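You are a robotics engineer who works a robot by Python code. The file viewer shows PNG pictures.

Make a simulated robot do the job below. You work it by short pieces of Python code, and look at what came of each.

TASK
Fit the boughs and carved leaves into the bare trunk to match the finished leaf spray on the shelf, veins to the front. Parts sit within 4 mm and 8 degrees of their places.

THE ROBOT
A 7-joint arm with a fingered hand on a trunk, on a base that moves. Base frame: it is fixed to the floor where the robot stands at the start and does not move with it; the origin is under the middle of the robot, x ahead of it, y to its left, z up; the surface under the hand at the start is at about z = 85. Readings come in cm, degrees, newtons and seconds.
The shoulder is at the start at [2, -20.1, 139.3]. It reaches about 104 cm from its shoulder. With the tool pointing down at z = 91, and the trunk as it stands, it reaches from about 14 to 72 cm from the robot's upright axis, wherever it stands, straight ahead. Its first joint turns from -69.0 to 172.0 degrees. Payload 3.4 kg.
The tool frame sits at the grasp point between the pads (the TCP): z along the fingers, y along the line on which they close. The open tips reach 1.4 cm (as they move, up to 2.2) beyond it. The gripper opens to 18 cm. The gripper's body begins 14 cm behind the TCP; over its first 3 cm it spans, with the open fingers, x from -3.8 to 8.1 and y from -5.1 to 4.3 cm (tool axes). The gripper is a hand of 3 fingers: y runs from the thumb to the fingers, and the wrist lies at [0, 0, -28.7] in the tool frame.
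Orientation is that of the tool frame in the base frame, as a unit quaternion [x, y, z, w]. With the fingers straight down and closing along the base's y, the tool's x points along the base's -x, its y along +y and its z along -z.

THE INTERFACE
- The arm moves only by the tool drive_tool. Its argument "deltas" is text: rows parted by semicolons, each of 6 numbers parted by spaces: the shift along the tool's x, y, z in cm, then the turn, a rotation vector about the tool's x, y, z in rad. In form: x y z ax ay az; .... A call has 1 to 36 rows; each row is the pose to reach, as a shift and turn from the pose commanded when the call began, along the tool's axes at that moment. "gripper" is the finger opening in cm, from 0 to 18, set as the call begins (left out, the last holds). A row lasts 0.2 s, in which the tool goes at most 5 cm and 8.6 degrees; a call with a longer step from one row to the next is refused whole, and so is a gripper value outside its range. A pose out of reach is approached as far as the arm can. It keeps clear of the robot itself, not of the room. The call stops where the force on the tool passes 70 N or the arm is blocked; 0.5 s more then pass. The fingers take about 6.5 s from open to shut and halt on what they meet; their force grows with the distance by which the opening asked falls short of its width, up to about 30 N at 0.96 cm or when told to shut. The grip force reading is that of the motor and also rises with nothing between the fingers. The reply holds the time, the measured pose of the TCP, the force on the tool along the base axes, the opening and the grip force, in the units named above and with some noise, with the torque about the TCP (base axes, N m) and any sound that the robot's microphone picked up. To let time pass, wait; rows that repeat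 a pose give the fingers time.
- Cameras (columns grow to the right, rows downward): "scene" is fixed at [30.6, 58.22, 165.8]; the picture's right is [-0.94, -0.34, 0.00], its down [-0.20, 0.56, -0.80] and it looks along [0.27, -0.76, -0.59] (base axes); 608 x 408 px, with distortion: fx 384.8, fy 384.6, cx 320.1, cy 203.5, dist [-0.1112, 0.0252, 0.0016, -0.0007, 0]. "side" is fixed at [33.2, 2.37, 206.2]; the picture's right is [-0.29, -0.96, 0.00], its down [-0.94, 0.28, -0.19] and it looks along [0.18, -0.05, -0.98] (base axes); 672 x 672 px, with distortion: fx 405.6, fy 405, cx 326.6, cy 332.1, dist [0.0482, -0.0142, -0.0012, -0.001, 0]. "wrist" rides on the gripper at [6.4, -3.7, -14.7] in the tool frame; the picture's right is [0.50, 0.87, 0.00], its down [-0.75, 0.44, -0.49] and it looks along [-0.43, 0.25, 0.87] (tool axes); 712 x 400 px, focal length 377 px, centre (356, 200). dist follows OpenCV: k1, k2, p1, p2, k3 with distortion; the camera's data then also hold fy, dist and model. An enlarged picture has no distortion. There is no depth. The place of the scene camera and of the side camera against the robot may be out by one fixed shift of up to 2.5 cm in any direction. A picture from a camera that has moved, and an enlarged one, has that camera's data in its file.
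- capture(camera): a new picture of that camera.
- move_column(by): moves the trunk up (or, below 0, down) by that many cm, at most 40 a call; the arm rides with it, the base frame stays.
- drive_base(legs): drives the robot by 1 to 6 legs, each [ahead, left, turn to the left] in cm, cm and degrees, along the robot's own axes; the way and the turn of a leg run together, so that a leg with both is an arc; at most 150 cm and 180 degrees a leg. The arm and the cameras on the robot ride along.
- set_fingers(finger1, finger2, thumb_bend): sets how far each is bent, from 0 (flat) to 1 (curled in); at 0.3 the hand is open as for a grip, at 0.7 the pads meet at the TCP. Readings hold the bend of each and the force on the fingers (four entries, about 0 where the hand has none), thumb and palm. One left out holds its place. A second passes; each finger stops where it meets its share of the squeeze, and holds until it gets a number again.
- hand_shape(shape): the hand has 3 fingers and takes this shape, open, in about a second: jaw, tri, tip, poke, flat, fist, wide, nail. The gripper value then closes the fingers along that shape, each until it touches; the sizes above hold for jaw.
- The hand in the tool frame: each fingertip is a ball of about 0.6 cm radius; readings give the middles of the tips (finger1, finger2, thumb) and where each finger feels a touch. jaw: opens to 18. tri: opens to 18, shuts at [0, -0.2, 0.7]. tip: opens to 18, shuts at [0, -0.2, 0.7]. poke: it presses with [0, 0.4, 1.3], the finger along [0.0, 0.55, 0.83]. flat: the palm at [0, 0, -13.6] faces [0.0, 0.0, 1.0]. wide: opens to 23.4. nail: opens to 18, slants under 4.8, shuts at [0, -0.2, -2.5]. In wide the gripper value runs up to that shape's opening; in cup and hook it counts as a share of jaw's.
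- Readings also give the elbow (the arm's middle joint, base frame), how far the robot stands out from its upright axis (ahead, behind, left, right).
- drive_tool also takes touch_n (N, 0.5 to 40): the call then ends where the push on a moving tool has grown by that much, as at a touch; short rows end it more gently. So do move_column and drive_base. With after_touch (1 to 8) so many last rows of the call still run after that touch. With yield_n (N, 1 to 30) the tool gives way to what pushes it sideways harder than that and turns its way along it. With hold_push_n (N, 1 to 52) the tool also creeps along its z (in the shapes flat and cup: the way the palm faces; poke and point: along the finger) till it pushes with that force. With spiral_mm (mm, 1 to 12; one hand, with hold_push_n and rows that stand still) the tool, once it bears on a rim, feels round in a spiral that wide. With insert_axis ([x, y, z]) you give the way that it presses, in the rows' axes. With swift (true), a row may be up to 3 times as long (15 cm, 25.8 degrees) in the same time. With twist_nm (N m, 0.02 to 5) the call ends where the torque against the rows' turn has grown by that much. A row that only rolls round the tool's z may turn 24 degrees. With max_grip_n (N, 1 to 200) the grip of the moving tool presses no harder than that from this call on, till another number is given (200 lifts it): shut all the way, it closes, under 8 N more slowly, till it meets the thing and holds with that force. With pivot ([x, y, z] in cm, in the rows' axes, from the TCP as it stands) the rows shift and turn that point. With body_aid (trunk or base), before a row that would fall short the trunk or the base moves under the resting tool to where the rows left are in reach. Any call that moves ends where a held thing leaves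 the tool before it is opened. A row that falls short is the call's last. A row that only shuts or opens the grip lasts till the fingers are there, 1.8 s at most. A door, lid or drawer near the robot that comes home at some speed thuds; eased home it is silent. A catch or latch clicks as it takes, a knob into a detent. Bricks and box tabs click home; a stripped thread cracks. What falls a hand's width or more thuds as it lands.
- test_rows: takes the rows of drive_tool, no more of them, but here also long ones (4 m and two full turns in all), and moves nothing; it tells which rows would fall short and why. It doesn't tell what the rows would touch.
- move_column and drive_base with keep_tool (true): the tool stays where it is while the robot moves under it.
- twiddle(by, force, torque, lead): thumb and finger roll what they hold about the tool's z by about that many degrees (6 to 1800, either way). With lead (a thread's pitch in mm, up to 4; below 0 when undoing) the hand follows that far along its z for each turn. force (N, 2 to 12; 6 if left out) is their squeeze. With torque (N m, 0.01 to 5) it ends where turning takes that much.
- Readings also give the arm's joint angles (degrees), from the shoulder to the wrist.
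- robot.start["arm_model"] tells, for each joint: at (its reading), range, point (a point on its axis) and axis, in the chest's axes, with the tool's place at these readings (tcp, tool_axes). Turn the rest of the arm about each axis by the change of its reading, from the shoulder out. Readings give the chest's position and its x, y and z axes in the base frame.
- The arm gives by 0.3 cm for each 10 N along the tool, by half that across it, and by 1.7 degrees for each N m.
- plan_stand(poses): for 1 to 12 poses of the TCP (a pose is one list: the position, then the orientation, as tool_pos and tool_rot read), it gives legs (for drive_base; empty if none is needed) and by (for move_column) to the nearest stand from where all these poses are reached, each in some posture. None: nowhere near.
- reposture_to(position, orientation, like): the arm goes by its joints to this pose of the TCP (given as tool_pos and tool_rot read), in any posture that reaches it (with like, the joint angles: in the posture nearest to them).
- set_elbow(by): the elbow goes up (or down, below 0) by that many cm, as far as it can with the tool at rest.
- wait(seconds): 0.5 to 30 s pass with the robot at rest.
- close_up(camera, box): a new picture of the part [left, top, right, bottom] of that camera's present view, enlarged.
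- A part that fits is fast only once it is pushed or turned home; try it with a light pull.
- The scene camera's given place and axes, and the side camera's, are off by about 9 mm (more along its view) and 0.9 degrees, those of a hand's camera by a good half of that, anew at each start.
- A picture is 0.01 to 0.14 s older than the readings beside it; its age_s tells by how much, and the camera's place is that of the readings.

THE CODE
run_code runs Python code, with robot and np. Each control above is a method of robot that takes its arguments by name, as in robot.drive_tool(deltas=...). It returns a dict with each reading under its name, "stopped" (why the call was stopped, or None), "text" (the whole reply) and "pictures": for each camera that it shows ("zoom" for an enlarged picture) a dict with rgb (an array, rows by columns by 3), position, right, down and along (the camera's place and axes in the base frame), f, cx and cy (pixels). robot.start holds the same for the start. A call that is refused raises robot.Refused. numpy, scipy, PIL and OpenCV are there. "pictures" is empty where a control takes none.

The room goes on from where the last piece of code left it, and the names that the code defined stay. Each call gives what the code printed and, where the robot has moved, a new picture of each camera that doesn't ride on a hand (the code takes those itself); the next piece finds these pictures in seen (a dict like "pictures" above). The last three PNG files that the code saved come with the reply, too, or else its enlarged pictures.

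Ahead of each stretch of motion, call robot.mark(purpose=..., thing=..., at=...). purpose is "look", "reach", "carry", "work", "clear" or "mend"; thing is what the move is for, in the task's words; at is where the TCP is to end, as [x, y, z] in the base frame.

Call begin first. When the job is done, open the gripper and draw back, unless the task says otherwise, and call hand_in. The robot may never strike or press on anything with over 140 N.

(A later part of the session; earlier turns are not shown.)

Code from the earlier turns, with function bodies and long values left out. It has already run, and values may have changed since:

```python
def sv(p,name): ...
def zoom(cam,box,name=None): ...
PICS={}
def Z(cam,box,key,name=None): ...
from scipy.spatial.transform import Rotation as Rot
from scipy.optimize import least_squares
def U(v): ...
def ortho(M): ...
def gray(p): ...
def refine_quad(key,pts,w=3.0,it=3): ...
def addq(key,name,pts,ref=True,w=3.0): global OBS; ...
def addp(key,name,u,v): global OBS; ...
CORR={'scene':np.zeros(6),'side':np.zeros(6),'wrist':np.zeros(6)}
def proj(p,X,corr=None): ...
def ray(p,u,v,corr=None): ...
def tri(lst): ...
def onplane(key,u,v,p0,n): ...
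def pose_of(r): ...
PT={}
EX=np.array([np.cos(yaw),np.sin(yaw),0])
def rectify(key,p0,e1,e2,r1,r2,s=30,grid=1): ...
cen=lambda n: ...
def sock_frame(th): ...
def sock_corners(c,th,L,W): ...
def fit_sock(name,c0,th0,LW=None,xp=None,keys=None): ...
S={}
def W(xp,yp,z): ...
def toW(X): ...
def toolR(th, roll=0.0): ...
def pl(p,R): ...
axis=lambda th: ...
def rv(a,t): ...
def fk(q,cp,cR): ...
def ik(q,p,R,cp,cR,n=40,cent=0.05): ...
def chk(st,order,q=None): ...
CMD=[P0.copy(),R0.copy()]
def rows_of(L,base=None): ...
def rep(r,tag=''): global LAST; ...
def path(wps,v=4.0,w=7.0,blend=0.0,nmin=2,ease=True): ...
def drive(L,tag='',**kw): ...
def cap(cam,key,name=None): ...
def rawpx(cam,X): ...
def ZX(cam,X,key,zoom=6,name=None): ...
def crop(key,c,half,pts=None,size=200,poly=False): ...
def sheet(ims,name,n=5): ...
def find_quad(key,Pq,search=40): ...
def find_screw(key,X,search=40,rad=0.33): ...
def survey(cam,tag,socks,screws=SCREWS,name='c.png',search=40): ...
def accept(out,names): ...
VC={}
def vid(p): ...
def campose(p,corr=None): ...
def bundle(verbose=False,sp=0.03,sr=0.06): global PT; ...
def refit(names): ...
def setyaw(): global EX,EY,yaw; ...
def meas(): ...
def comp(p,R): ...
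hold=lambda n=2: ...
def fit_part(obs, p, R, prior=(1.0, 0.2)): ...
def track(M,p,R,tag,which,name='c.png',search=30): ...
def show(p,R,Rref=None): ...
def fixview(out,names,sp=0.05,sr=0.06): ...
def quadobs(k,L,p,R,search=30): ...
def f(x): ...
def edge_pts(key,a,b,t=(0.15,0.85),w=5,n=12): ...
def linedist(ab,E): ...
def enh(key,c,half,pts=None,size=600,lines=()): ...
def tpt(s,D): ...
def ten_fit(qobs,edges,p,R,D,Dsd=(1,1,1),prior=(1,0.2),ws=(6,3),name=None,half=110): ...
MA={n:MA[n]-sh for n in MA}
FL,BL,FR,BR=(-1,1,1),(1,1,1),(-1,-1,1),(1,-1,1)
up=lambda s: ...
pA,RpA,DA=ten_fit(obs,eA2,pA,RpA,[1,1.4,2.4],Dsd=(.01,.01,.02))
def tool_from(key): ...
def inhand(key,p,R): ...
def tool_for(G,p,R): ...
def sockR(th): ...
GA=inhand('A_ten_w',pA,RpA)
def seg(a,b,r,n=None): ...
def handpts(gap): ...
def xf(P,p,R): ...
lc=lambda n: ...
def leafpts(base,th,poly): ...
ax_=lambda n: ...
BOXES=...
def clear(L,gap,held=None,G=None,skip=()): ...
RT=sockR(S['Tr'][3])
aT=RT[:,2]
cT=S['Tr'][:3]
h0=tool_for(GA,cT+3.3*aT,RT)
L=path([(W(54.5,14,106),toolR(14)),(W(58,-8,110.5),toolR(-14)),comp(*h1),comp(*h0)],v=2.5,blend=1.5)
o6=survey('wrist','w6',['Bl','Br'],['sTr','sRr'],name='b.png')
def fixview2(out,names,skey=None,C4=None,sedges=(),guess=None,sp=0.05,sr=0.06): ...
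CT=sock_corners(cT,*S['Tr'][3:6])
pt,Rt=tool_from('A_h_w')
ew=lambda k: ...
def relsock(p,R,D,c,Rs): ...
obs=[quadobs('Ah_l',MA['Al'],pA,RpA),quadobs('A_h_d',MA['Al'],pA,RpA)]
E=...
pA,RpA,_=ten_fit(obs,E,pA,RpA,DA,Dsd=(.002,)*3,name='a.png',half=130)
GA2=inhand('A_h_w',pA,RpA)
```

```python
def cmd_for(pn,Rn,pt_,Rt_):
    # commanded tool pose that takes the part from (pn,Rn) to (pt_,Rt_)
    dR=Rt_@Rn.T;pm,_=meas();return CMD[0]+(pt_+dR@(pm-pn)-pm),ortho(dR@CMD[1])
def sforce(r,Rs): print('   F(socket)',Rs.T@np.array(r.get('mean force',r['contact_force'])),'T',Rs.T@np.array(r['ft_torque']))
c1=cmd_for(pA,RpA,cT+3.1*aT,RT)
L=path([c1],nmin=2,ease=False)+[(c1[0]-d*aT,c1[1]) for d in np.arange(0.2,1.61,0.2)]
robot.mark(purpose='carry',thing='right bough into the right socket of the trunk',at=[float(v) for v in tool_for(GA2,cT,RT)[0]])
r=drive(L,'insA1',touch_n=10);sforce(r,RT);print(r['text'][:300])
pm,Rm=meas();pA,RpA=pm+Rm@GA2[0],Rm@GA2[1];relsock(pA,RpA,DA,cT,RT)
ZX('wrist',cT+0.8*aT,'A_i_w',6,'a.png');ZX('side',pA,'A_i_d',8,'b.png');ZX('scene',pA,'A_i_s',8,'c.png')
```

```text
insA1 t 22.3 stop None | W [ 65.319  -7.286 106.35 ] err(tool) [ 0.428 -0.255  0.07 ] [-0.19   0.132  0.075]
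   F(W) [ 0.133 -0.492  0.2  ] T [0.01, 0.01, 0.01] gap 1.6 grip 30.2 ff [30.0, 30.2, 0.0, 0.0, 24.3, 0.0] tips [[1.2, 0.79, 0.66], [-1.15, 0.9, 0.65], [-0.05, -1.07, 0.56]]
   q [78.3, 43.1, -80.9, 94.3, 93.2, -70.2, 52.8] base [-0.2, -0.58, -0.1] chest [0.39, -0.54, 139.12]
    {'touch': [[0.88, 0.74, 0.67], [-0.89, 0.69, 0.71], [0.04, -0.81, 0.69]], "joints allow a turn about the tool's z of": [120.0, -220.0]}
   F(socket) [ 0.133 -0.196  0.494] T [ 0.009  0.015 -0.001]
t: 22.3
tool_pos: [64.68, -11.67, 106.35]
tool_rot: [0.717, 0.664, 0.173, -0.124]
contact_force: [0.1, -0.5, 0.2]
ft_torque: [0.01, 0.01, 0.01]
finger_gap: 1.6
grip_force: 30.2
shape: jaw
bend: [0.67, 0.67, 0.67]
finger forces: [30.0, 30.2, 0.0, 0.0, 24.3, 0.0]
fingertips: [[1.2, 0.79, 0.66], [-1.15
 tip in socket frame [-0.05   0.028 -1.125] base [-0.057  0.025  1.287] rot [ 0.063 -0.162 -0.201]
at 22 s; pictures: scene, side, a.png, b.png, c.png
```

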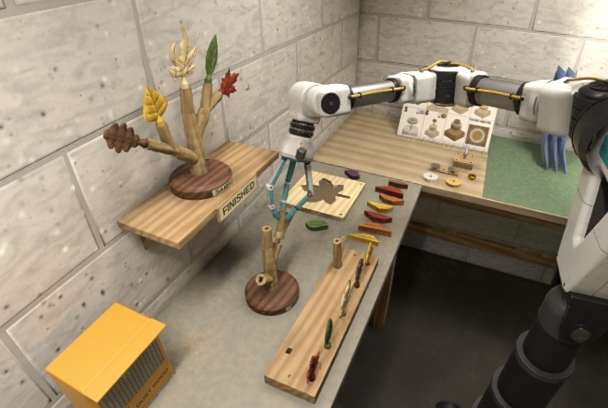

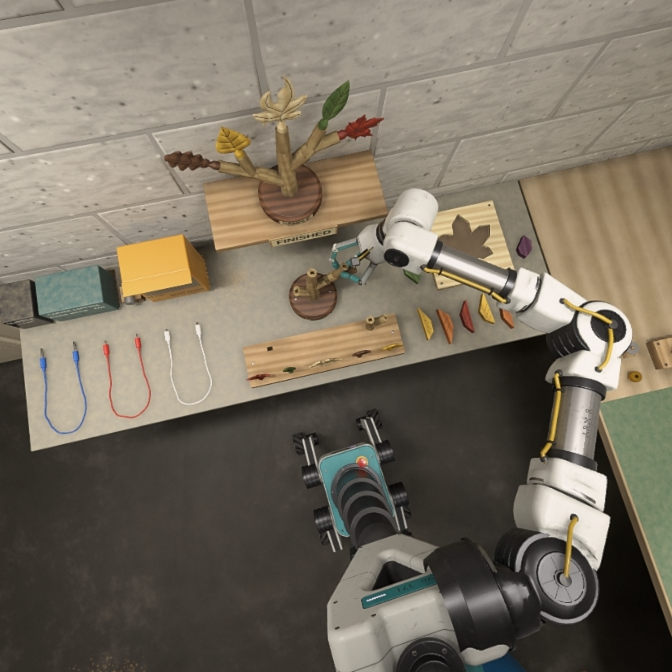

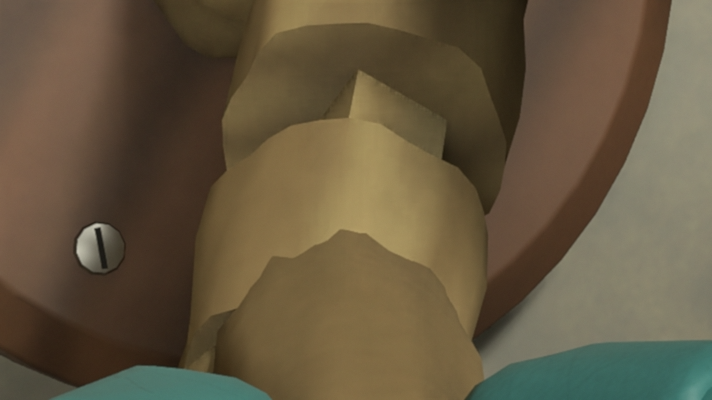

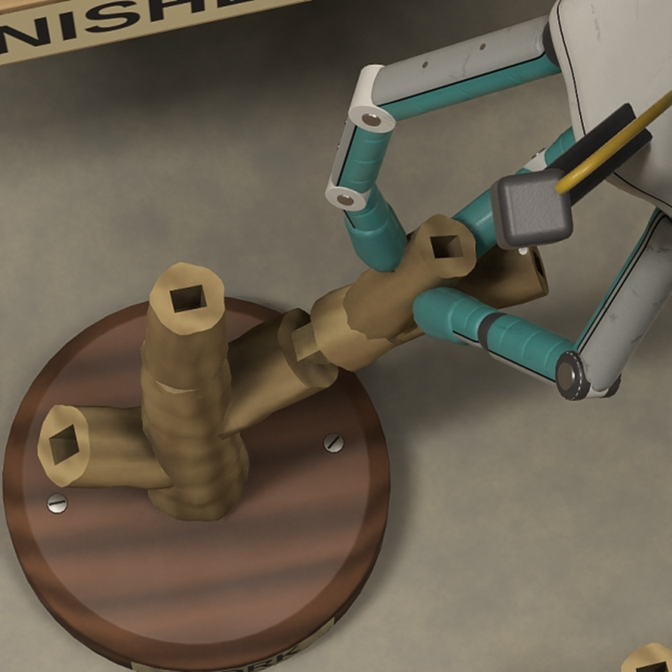

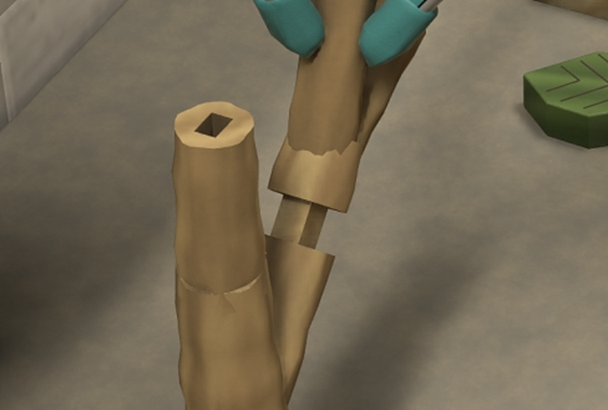

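```python
L=[(CMD[0]-d*aT,CMD[1]) for d in [0.25,0.5,0.75,1.0,1.2,1.35,1.5,1.65,1.65,1.65]]
r=drive(L,'insA2');sforce(r,RT)
pm,Rm=meas();pA,RpA=pm+Rm@GA2[0],Rm@GA2[1];relsock(pA,RpA,DA,cT,RT)
ZX('wrist',cT+0.8*aT,'A_i_w',6,'a.png');ZX('side',pA,'A_i_d',8,'b.png');ZX('scene',pA,'A_i_s',8,'c.png')
```

```text
insA2 t 24.4 stop None | W [ 65.326  -6.344 105.36 ] err(tool) [ 0.263 -0.236 -0.169] [-0.176 -0.04  -0.012]
   F(W) [-3.311 -1.426  2.4  ] T [-0.02, 0.06, 0.03] gap 1.67 grip 29.6 ff [30.5, 31.3, 0.0, 0.0, 26.6, 0.0] tips [[1.2, 0.79, 0.66], [-1.22, 0.87, 0.65], [-0.05, -1.07, 0.56]]
   q [77.6, 41.6, -81.2, 93.4, 92.2, -69.6, 53.2] base [-0.21, -0.58, -0.1] chest [0.39, -0.82, 139.14]
    {'mean force': [-2.75, -2.53, 3.38], 'touch': [[0.9, 0.64, 0.59], [-0.87, 0.74, 0.58], [0.0, -0.8, 0.66]], "joints allow a turn about the tool's z of": [120.0, -220.0]}
   F(socket) [-2.573  0.566  4.295] T [-0.024  0.062 -0.021]
 tip in socket frame [-0.047 -0.061 -2.485] base [-0.053 -0.056 -0.073] rot [-0.114 -0.121 -0.133]
at 24 s; pictures: scene, side, a.png, b.png, c.png
```

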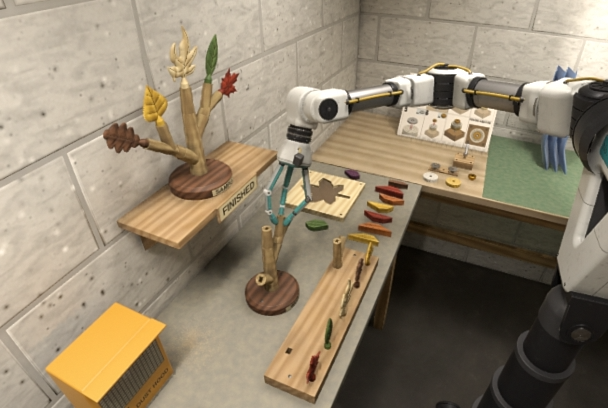

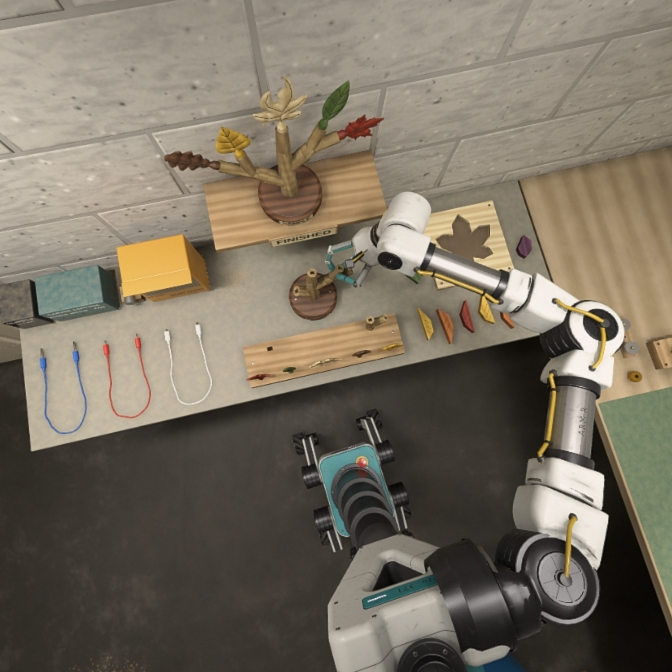

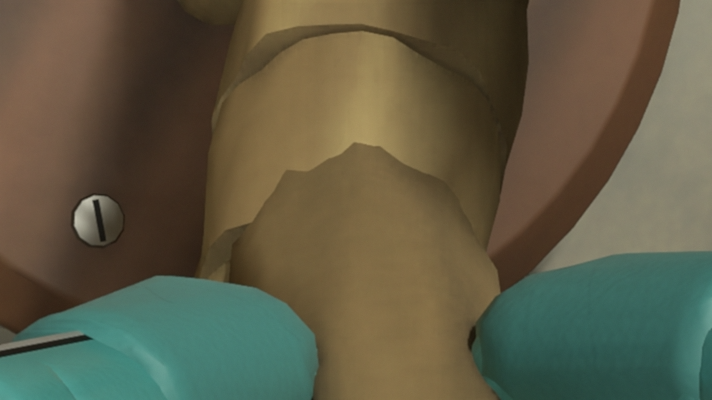

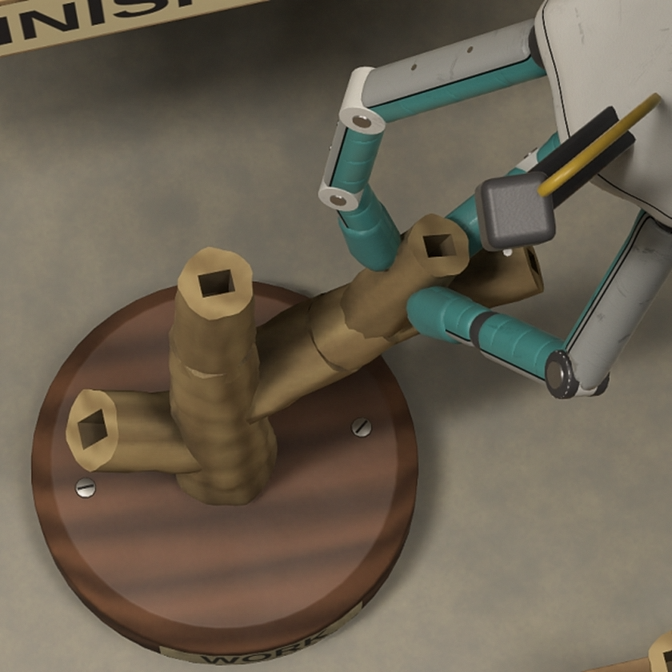

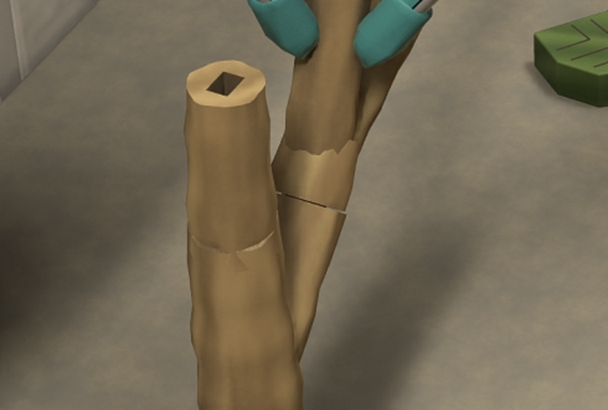

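```python
robot.mark(purpose='work',thing='press the right bough home',at=[float(v) for v in meas()[0]])
L=[(CMD[0]-d*aT-0.04*EX,CMD[1]) for d in [0.15,0.3,0.42,0.42,0.42]]
r=drive(L,'pressA');sforce(r,RT)
pm,Rm=meas();pA,RpA=pm+Rm@GA2[0],Rm@GA2[1];relsock(pA,RpA,DA,cT,RT)
ZX('wrist',cT+0.8*aT,'A_i_w',6,'a.png');ZX('side',pA,'A_i_d',8,'b.png');ZX('scene',pA,'A_i_s',8,'c.png')
```

```text
pressA t 25.5 stop None | W [ 65.398  -6.369 105.37 ] err(tool) [ 0.087 -0.104 -0.572] [-0.354 -0.02   0.036]
   F(W) [-2.909 -5.909  7.9  ] T [-0.03, 0.05, 0.03] gap 1.67 grip 29.8 ff [30.8, 32.6, 0.0, 0.0, 27.4, 0.0] tips [[1.32, 0.78, 0.66], [-1.22, 0.87, 0.65], [-0.05, -1.07, 0.56]]
   q [77.5, 41.4, -81.2, 93.4, 91.8, -69.4, 53.5] base [-0.2, -0.59, -0.1] chest [0.22, -0.77, 139.22]
    {'mean force': [-3.25, -5.79, 7.27], 'touch': [[0.89, 0.79, 0.63], [-0.92, 0.67, 0.57], [0.0, -0.83, 0.59]], "joints allow a turn about the tool's z of": [120.0, -220.0]}
   F(socket) [-2.853  1.101  9.359] T [-0.033  0.055 -0.014]
 tip in socket frame [ 0.052 -0.067 -2.46 ] base [ 0.039 -0.063 -0.047] rot [-0.09  -0.304 -0.11 ]
at 26 s; pictures: scene, side, a.png, b.png, c.png
```

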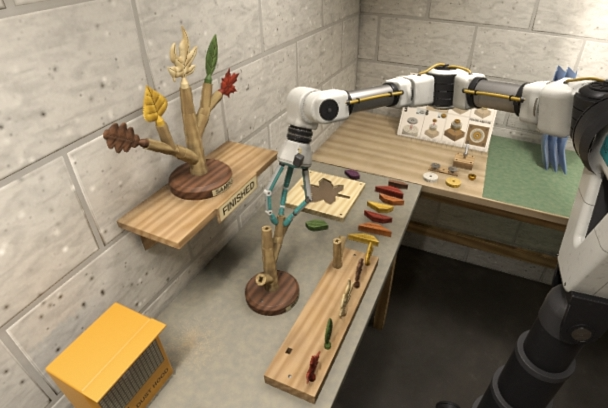

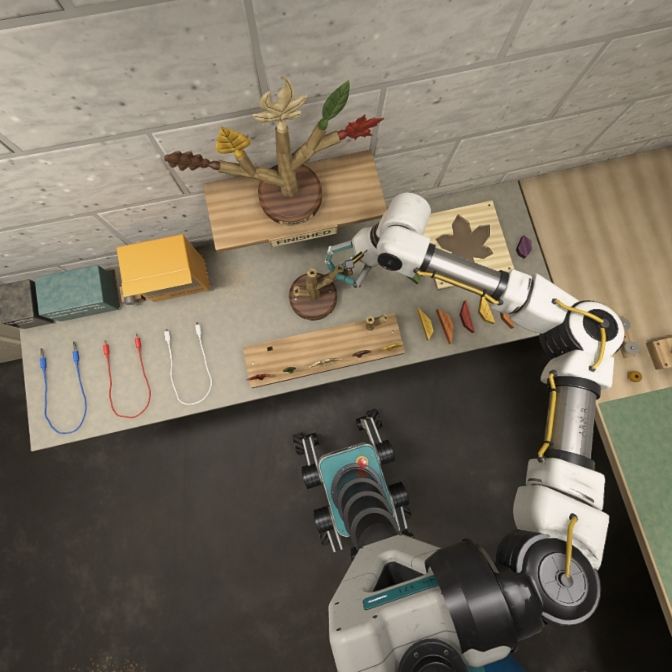

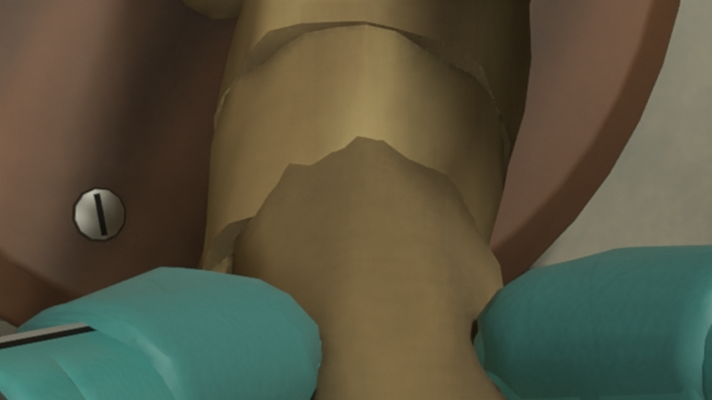

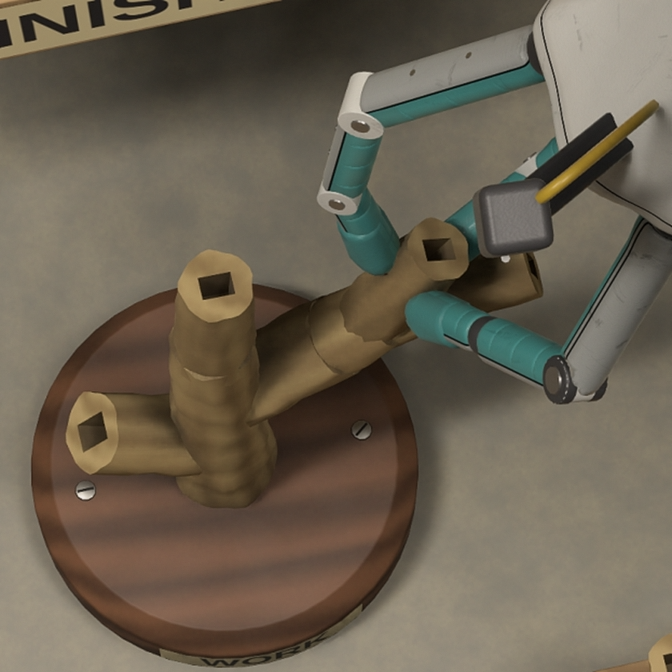

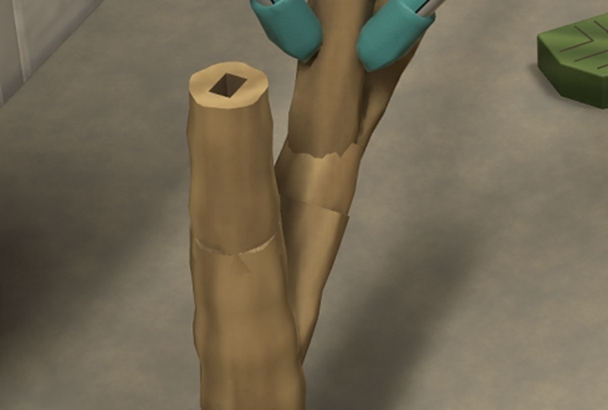

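```python
robot.mark(purpose='work',thing='light pull on the right bough',at=[float(v) for v in meas()[0]])
L=[(CMD[0]+d*aT-0.06*EX*d,CMD[1]) for d in [0.35,0.7,0.92,0.92,0.92]]
r=drive(L,'pullA');sforce(r,RT)
pm,Rm=meas();pA,RpA=pm+Rm@GA2[0],Rm@GA2[1];relsock(pA,RpA,DA,cT,RT)
ZX('wrist',cT+0.8*aT,'A_i_w',6,'a.png');ZX('scene',pA,'A_i_s',8,'c.png')
```

```text
pullA t 26.6 stop None | W [ 65.414  -6.618 105.66 ] err(tool) [ 0.322 -0.057 -0.082] [-0.238  0.062 -0.103]
   F(W) [-0.805  0.046 -0.1  ] T [-0.01, 0.0, -0.01] gap 1.66 grip 29.9 ff [31.1, 31.6, 0.0, 0.0, 25.0, 0.0] tips [[1.32, 0.78, 0.66], [-1.22, 0.87, 0.65], [-0.05, -1.07, 0.56]]
   q [77.6, 42.2, -80.9, 94.0, 92.3, -69.8, 53.3] base [-0.19, -0.57, -0.1] chest [0.45, -0.62, 139.2]
    {'mean force': [-0.8, 0.19, -0.81], 'touch': [[0.91, 0.67, 0.62], [-0.92, 0.71, 0.51], [0.05, -0.83, 0.59]], "joints allow a turn about the tool's z of": [120.0, -220.0]}
   F(socket) [-0.811 -0.491 -0.658] T [-0.01  -0.008 -0.006]
 tip in socket frame [ 0.048 -0.019 -2.082] base [ 0.042 -0.019  0.33 ] rot [-0.017 -0.143 -0.021]
at 27 s; pictures: scene, side, a.png, c.png
```

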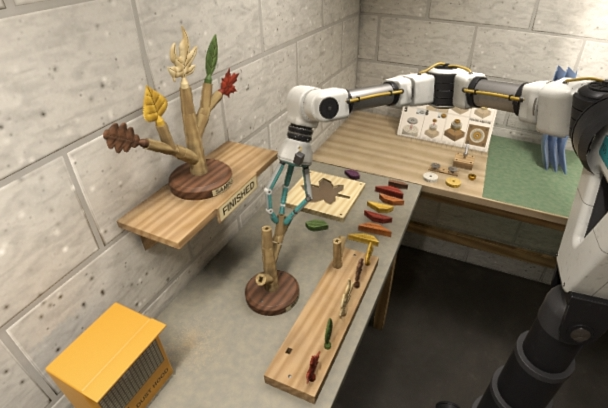

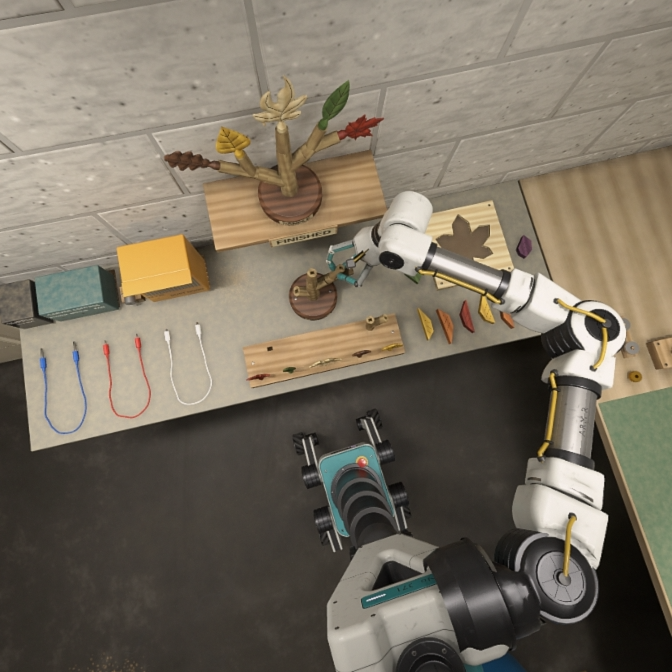

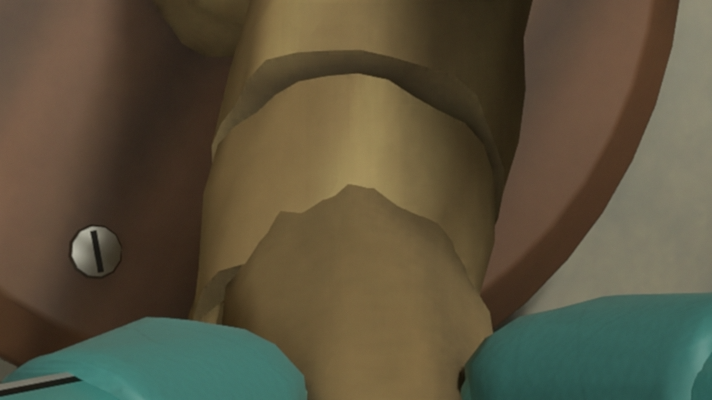

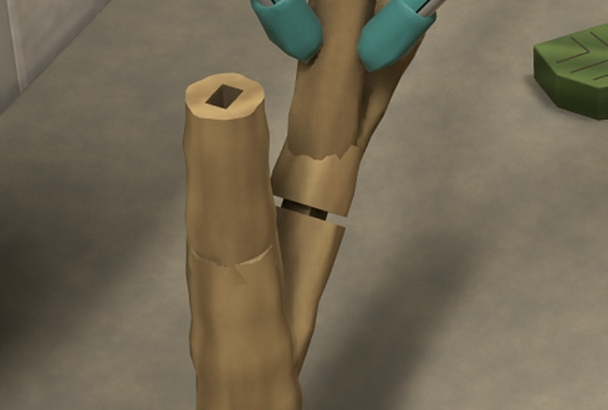

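```python
robot.mark(purpose='work',thing='lift the right bough clear and press it home again',at=[float(v) for v in tool_for(GA2,cT,RT)[0]])
c0=CMD[0]-0.04*EX
L=[(c0+d*aT,CMD[1]) for d in [0.4,1.0,1.7,2.3,2.6,2.5,2.2,1.9,1.5,1.1,0.7,0.35,0.1,-0.1,-0.1,-0.1]]
r=drive(L,'reinsA');sforce(r,RT)
pm,Rm=meas();pA,RpA=pm+Rm@GA2[0],Rm@GA2[1];relsock(pA,RpA,DA,cT,RT)
SB=[255,225,305,259];Z('scene',SB,'g1')
if abs((RT.T@np.array(r['mean force']))[2])<12:
    L=[(CMD[0]-d*aT,CMD[1]) for d in [0.25,0.5,0.75,1.0,1.2,1.4,1.4,1.4,1.4]]
    r=drive(L,'pressA2');sforce(r,RT)
    pm,Rm=meas();pA,RpA=pm+Rm@GA2[0],Rm@GA2[1];relsock(pA,RpA,DA,cT,RT)
Z('scene',SB,'g2')
sheet([PICS['g1']['rgb'],PICS['g2']['rgb']],'a.png')
```

```text
reinsA t 29.9 stop None | W [ 65.197  -6.513 105.55 ] err(tool) [ 0.337 -0.237 -0.041] [-0.278 -0.102  0.05 ]
   F(W) [ 1.211 -0.119  0.8  ] T [0.0, 0.04, 0.01] gap 1.65 grip 29.9 ff [31.4, 32.1, 0.1, 0.1, 23.5, 0.0] tips [[1.32, 0.78, 0.66], [-1.22, 0.87, 0.65], [-0.05, -1.07, 0.56]]
   q [77.9, 42.4, -81.5, 94.3, 92.4, -69.3, 53.5] base [-0.2, -0.58, -0.1] chest [0.45, -0.66, 139.24]
    {'mean force': [0.95, -1.09, 0.74], 'touch': [[0.86, 0.73, 0.64], [-0.88, 0.67, 0.61], [0.0, -0.84, 0.63]], "joints allow a turn about the tool's z of": [120.0, -220.0]}
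   F(socket) [ 1.021 -0.174  1.251] T [-0.003  0.035 -0.022]
 tip in socket frame [-0.16  -0.049 -2.229] base [-0.17  -0.042  0.183] rot [-0.172 -0.241 -0.156]
pressA2 t 31.8 stop None | W [ 65.296  -6.205 105.35 ] err(tool) [ 0.01  -0.087 -1.024] [-0.566 -0.197  0.231]
   F(W) [ -1.308 -10.312  11.5  ] T [-0.09, 0.02, 0.02] gap 1.72 grip 29.6 ff [32.7, 34.4, 0.1, 0.0, 26.2, 0.1] tips [[1.14, 0.75, 0.54], [-1.22, 0.87, 0.65], [-0.05, -1.07, 0.56]]
   q [77.7, 41.2, -81.7, 93.6, 91.5, -69.1, 54.2] base [-0.2, -0.59, -0.1] chest [0.32, -0.97, 139.3]
    {'mean force': [-1.85, -10.13, 11.48], 'touch': [[0.95, 0.74, 0.61], [-1.02, 0.65, 0.62], [-0.09, -0.79, 0.61]], "joints allow a turn about the tool's z of": [120.0, -220.0]}
   F(socket) [-1.163  1.21  15.33 ] T [-0.091  0.024  0.004]
 tip in socket frame [-0.013  0.007 -2.585] base [-0.037  0.018 -0.173] rot [-0.256 -0.578 -0.22 ]
at 32 s; pictures: scene, side, a.png
```

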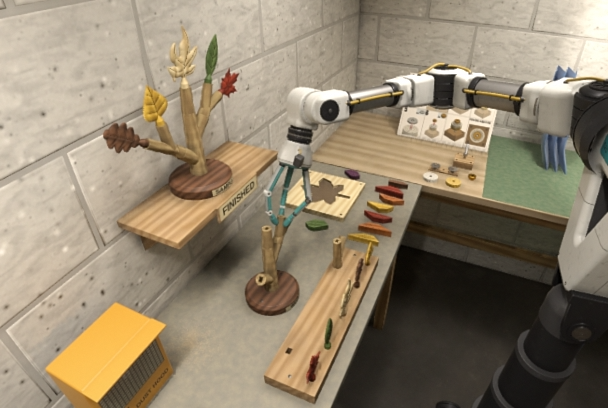

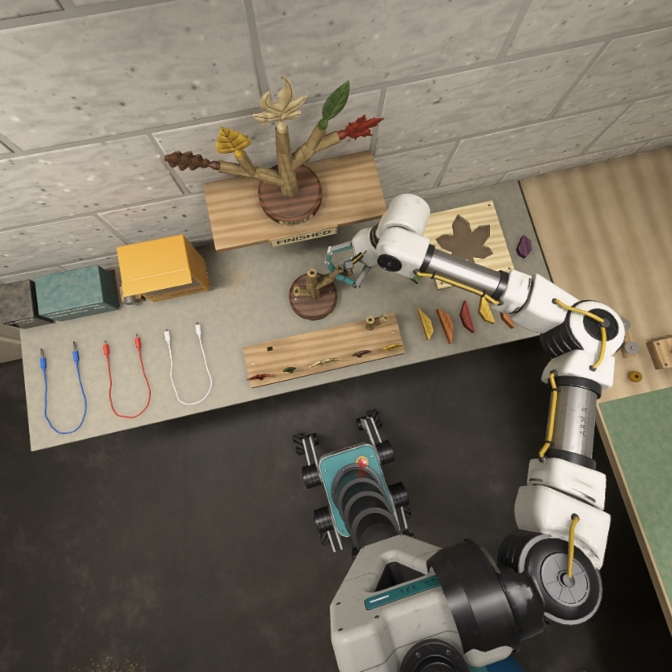

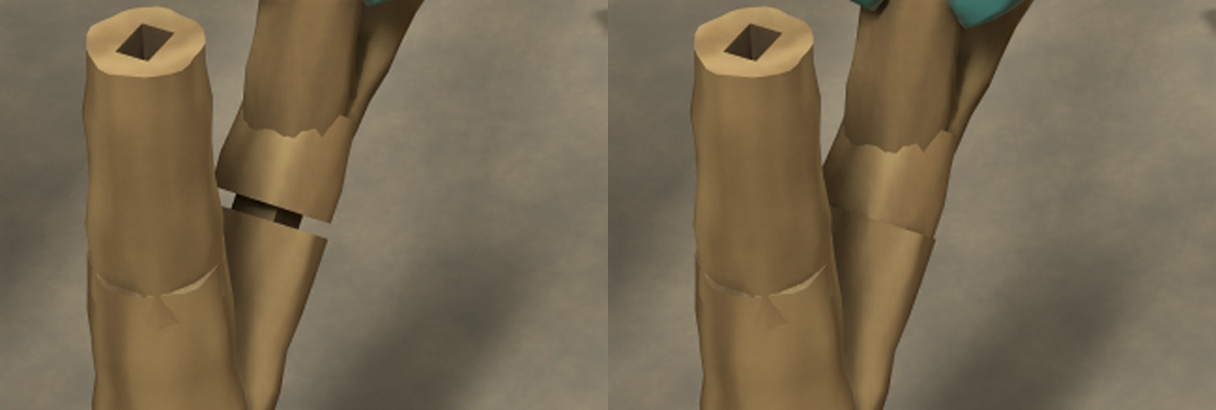

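```python
def seatA(tag):
    ZX('side',cT+RT@lc('Al'),tag+'d',8);ZX('scene',cT+RT@lc('Al'),tag+'s',8)
    ob=[quadobs(tag+'d',MA['Al'],cT,RT),quadobs(tag+'s',MA['Al'],cT,RT)]
    p,R=fit_part(ob,cT,RT,prior=(0.15,0.03));print(' Al centre offset',RT.T@(p+R@lc('Al')-cT)-lc('Al'))
seatA('q1')
L=[(CMD[0]-d*aT,CMD[1]) for d in [0.25,0.5,0.7,0.7,0.7]]
r=drive(L,'pressA3');sforce(r,RT);seatA('q2');Z('scene',SB,'g1')
robot.mark(purpose='work',thing='light pull on the right bough',at=[float(v) for v in meas()[0]])
L=[(CMD[0]+d*aT,CMD[1]) for d in [0.4,0.8,1.2,1.5,1.65,1.65,1.65]]
r=drive(L,'easeA');sforce(r,RT);seatA('q3');Z('scene',SB,'g2')
sheet([PICS['g1']['rgb'],PICS['g2']['rgb']],'a.png')
```

```text
q1d score 50 [-2.681  2.091] 0.2
q1s score 32 [0.101 3.372] 5.9
 fit rms px 1.73 sd [0.103 0.08  0.044] [0.714 0.762 0.848]
 Al centre offset [-0.019  0.017 -0.111]
pressA3 t 33.2 stop None | W [ 64.898  -6.092 104.3  ] err(tool) [-0.578 -0.506 -0.691] [-0.35  -0.761  0.263]
   F(W) [ -8.639 -17.522   7.3  ] T [-0.3, -0.04, -0.07] gap 1.89 grip 29.9 ff [0.1, 42.4, 0.0, 0.1, 38.5, 0.0] tips [[0.74, -0.82, 0.21], [-1.1, 0.73, 0.51], [0.04, -0.62, 0.29]]
   q [77.1, 40.6, -82.3, 93.6, 90.6, -69.0, 55.0] base [-0.21, -0.59, -0.1] chest [-0.01, -1.27, 139.26]
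    {'mean force': [-7.31, -16.76, 11.89], 'touch': [None, [-1.11, 0.8, 0.43], [0.13, -0.65, 0.23]], "joints allow a turn about the tool's z of": [120.0, -220.0]}
   F(socket) [-6.164 -3.324 20.656] T [-0.297 -0.092 -0.005]
q2d score 42 [-4.596 -1.083] 0.3
q2s score 33 [2.536 1.9  ] 29.0
 fit rms px 9.12 sd [0.12  0.098 0.046] [0.893 0.887 0.915]
 Al centre offset [ 0.089  0.075 -0.113]
easeA t 35.8 stop stopped in row 7: the held thing left the tool; the commanded pose is now the measured one | W [ 64.547  -5.945 105.03 ] err(tool) [ 0.475 -0.9    0.215] [ 0.511  0.12  -0.106]
   F(W) [-4.398  1.307  1.4  ] T [0.04, 0.01, 0.01] gap 0.94 grip 30.1 ff [0.1, 0.0, 0.1, 0.0, 0.1, 0.0] tips [[0.44, -0.25, 0.49], [-0.51, -0.51, 0.51], [-0.01, -0.5, 0.34]]
   q [77.1, 41.8, -81.3, 94.5, 92.2, -69.5, 53.9] base [-0.2, -0.59, -0.1] chest [0.33, -0.51, 139.22]
    {'mean force': [-8.2, -3.6, -2.26], "joints allow a turn about the tool's z of": [120.0, -220.0], 'stopped in row 7': 'the held thing left the tool; the commanded pose is now the measured one'}
   F(socket) [-7.939 -4.499  1.429] T [ 0.039  0.016 -0.002]
q3d score 40 [-2.585 -1.619] 0.3
q3s score 36 [-29.097  -3.434] 65.3
 fit rms px 29.10 sd [0.143 0.098 0.068] [0.874 1.041 1.002]
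 Al centre offset [0.022 0.158 0.036]
at 36 s; pictures: scene, side, a.png
```

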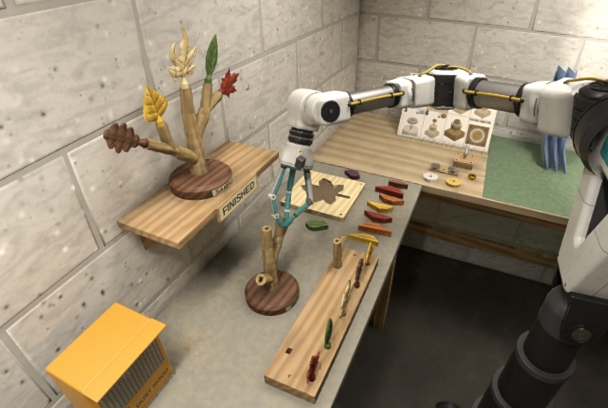

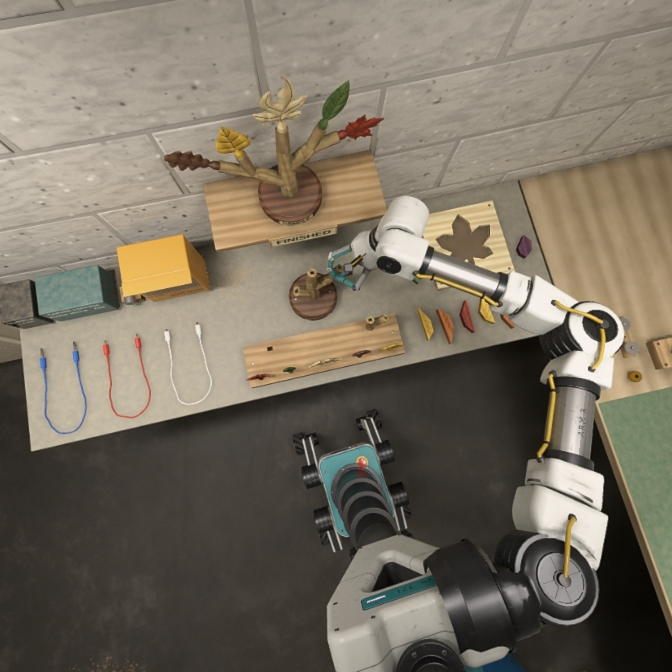

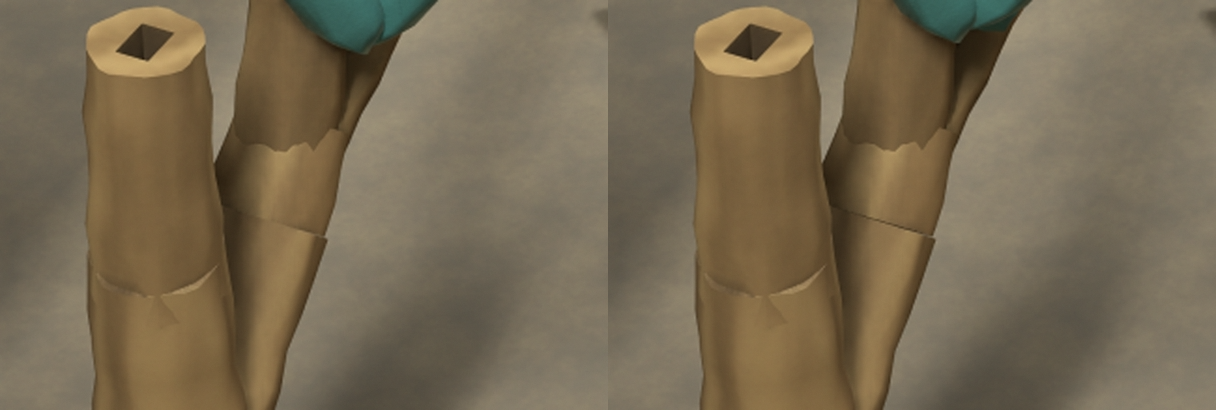

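```python
CMD[0],CMD[1]=meas()
cap('wrist','w7','a.png');ZX('side',cT+RT@lc('Al'),'x1',7,'b.png');ZX('scene',cT+RT@lc('Al')*.7,'x2',6,'c.png')
pm,Rm=meas()
for n in ['Al','Ar']: print(n,Rm.T@(cT+RT@lc(n)-pm))
```

```text
Al [-0.231  1.131 -1.505]
Ar [-4.635  1.019  0.423]
at 36 s; pictures: a.png, b.png, c.png
```

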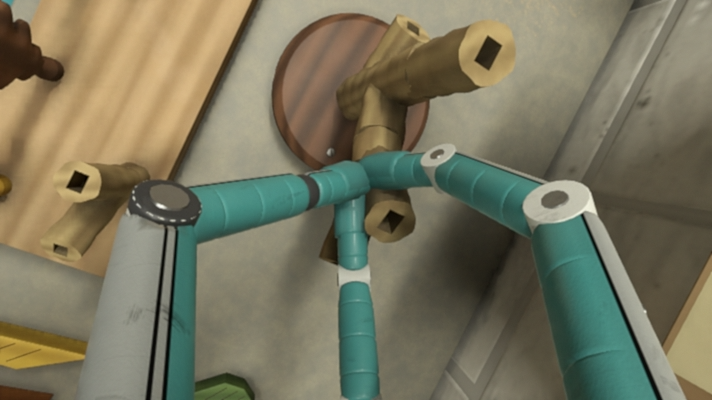

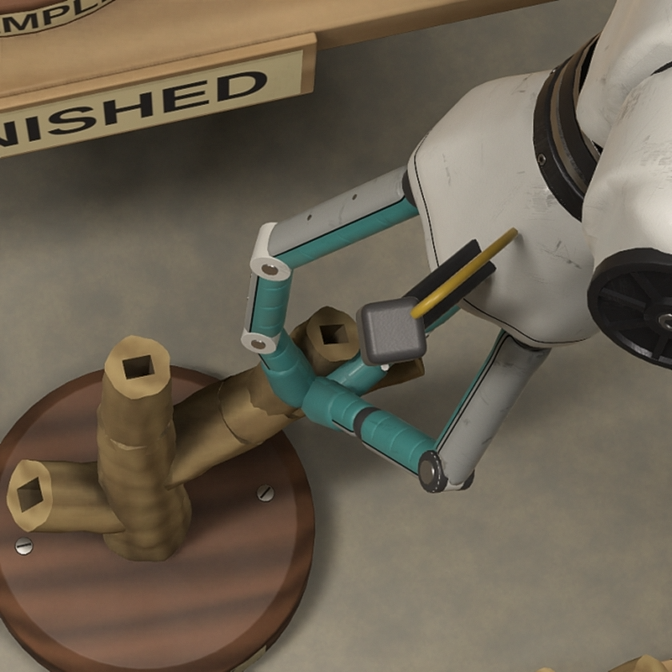

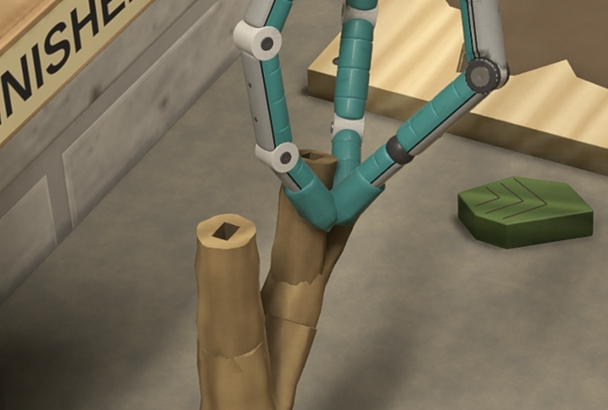

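```python
thG=np.degrees(S['Tr'][3]+S['Al'][3]);RG=toolR(thG);gp=cT+RT@lc('Al')-0.9*axis(thG)
robot.mark(purpose='mend',thing='grip the right bough again after the fingers slipped',at=[float(v) for v in gp])
p0_=CMD[0].copy();ty=CMD[1][:,1]
L=[(p0_-d*ty,CMD[1]) for d in [0.5,0.9,0.9,0.9]]
sv_=list(CMD);CMD[0],CMD[1]=L[-1];L+=path([(gp,RG)],v=0.6);CMD[:]=sv_
r=drive(L,'openA',gripper=3.8)
cap('wrist','w8','a.png');Z('scene',SB,'g3','c.png')
o8=survey('wrist','w8',['Tt','Bl','Br'],['sTr'],name='b.png')
```

```text
openA t 38.2 stop None | W [ 65.953  -6.722 105.38 ] err(tool) [-0.34   0.34   0.013] [-0.376 -0.216  0.2  ]
   F(W) [0.179 0.313 0.4  ] T [0.03, 0.02, 0.01] gap 3.71 grip 0.0 ff [0.0, 0.1, 0.0, 0.0, 0.0, 0.1] tips [[2.25, 1.34, 0.68], [-2.25, 1.18, 0.8], [0.01, -2.57, 0.86]]
   q [77.8, 39.8, -80.1, 88.7, 95.2, -72.6, 50.1] base [-0.2, -0.58, -0.1] chest [0.51, -0.56, 139.23]
    {"joints allow a turn about the tool's z of": [120.0, -220.0]}
w8_Tt score 99 shift [ 1.487 27.316] shape 0.7
w8_Bl score 128 shift [ 5.214 19.415] shape 0.4
w8_Br score 66 shift [ 4.514 18.411] shape 0.3
w8_sTr score 0.05 shift [-5.145 18.566]
at 38 s; pictures: scene, side, a.png, c.png, b.png
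```

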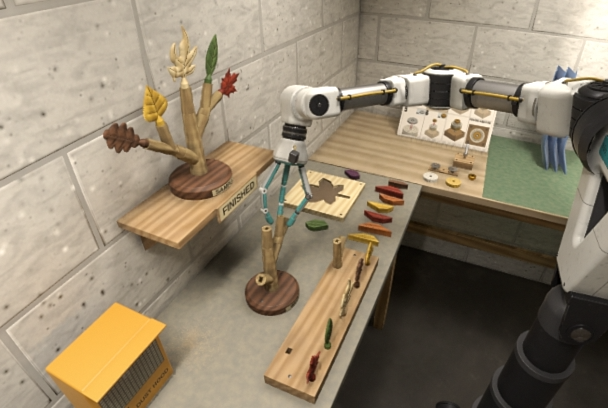

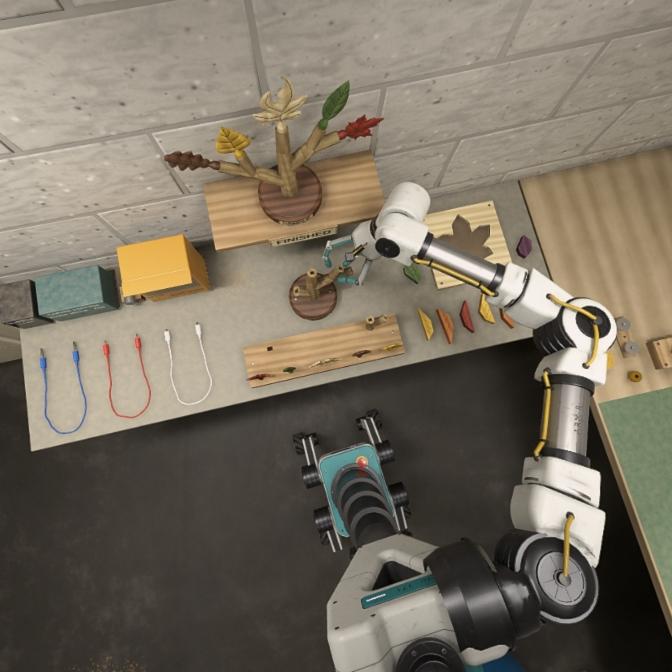

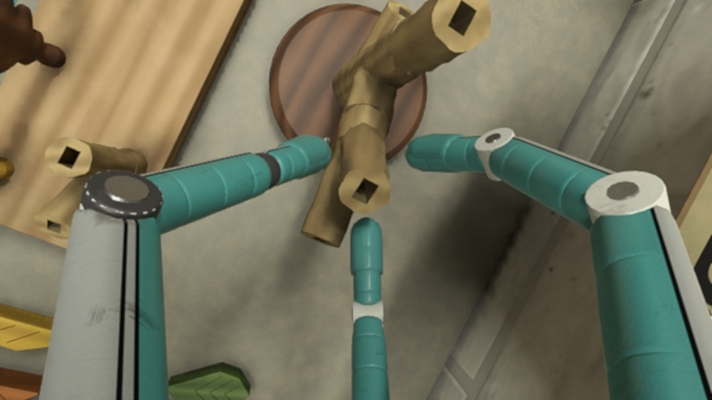

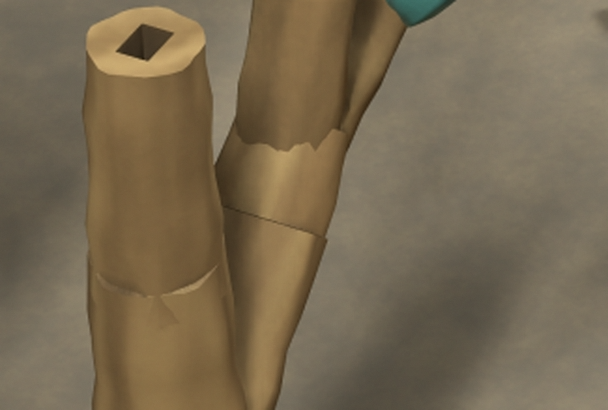

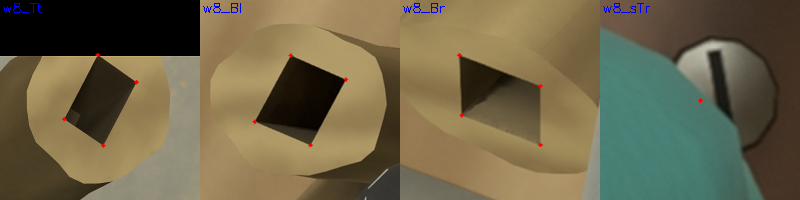

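```python
fixview2(o8,['Bl','Br','Tt'],sp=0.15,sr=0.15)
pt,Rt=tool_from('w8_Bl');print('tool from view',toW(pt),'target',toW(gp),'reading',toW(meas()[0]))
pA,RpA=track(MA,cT,RT,'Ar',[('wrist','Al'),('wrist','Ar'),('side','Al')],'b.png');relsock(pA,RpA,DA,cT,RT)
pe=(pt+meas()[0])/2
r=drive([(CMD[0]+(gp-0.1*EX-pe),CMD[1])]*3,'centreA')
r=drive(hold(2),'closeA2',gripper=0,max_grip_n=12);sforce(r,RT);Z('scene',SB,'g1')
robot.mark(purpose='work',thing='light pull on the right bough',at=[float(v) for v in meas()[0]])
r=drive([(CMD[0]+d*aT,CMD[1]) for d in [0.1,0.2,0.2,0.2,0.2]],'pullA2');sforce(r,RT);Z('scene',SB,'g2')
sheet([PICS['g1']['rgb'],PICS['g2']['rgb']],'a.png')
```

```text
view fix [-0.011 -0.13  -0.016] [ 0.103 -0.034  0.02 ] rms 0.36
    Bl [-0.14   0.468]
    Br [ 0.027 -0.472]
    Tt [ 0.076 -0.056]
tool from view [ 65.993  -6.561 105.45 ] target [ 65.613  -6.418 105.532] reading [ 65.953  -6.722 105.38 ]
Ar_wrAl score 71 shift [ 0.802 -1.678] shape 0.7
Ar_wrAr score 30 shift [ 2.389 -4.257] shape 1.1
Ar_siAl score 56 shift [-0.439  0.164] shape 0.3
 fit rms px 0.32 sd [0.033 0.014 0.054] [0.121 0.263 0.066]
 tip in socket frame [ 0.015 -0.004 -2.477] base [ 0.016 -0.014 -0.065] rot [0.224 0.028 0.02 ]
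centreA t 39.1 stop None | W [ 65.516  -6.341 105.38 ] err(tool) [-0.245  0.363  0.185] [-0.382 -0.374  0.199]
   F(W) [ 0.067 -0.998 -0.3  ] T [0.01, 0.0, 0.0] gap 3.7 grip 0.1 ff [0.0, 0.1, 0.0, 0.0, 0.1, 0.0] tips [[2.25, 1.34, 0.68], [-2.25, 1.18, 0.8], [0.01, -2.57, 0.86]]
   q [77.7, 40.0, -80.2, 89.9, 94.9, -72.5, 51.0] base [-0.2, -0.58, -0.1] chest [0.51, -0.57, 139.23]
    {'mean force': [-0.27, -0.19, -0.05], "joints allow a turn about the tool's z of": [120.0, -220.0]}
closeA2 t 40.4 stop None | W [ 65.487  -6.363 105.36 ] err(tool) [-0.273  0.335  0.194] [-0.382 -0.374  0.199]
   F(W) [-0.113  0.193  0.5  ] T [0.01, -0.03, -0.01] gap 1.56 grip 8.2 ff [7.4, 8.3, 0.1, 0.0, 8.1, 0.0] tips [[1.36, 0.81, 0.72], [-1.17, 0.72, 0.69], [0.03, -1.3, 0.65]]
   q [77.7, 40.1, -80.2, 89.9, 94.9, -72.5, 51.0] base [-0.2, -0.58, -0.1] chest [0.49, -0.59, 139.23]
    {'mean force': [-0.12, -0.15, 0.02], 'touch': [[1.02, 0.66, 0.69], [-0.88, 0.53, 0.71], [-0.03, -0.96, 0.68]], "joints allow a turn about the tool's z of": [120.0, -220.0]}
   F(socket) [-0.11  -0.095  0.128] T [ 0.012 -0.027  0.014]
pullA2 t 41.9 stop None | W [ 65.585  -6.477 105.55 ] err(tool) [-0.224  0.433  0.16 ] [-0.382 -0.374  0.199]
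   F(W) [-0.646  0.658 -2.3  ] T [-0.04, -0.02, -0.01] gap 1.59 grip 12.8 ff [10.1, 11.1, 0.1, 0.0, 11.2, 0.0] tips [[1.34, 0.8, 0.64], [-1.17, 0.72, 0.69], [0.01, -1.2, 0.68]]
   q [77.8, 40.2, -80.2, 90.1, 94.9, -72.6, 51.1] base [-0.2, -0.58, -0.1] chest [0.54, -0.57, 139.23]
    {'mean force': [-0.3, 0.47, -1.8], 'touch': [[0.92, 0.53, 0.68], [-0.94, 0.6, 0.68], [-0.02, -0.98, 0.65]], "joints allow a turn about the tool's z of": [120.0, -220.0]}
   F(socket) [-0.331 -0.989 -1.569] T [-0.039 -0.023  0.009]
at 42 s; pictures: scene, side, b.png, a.png
```

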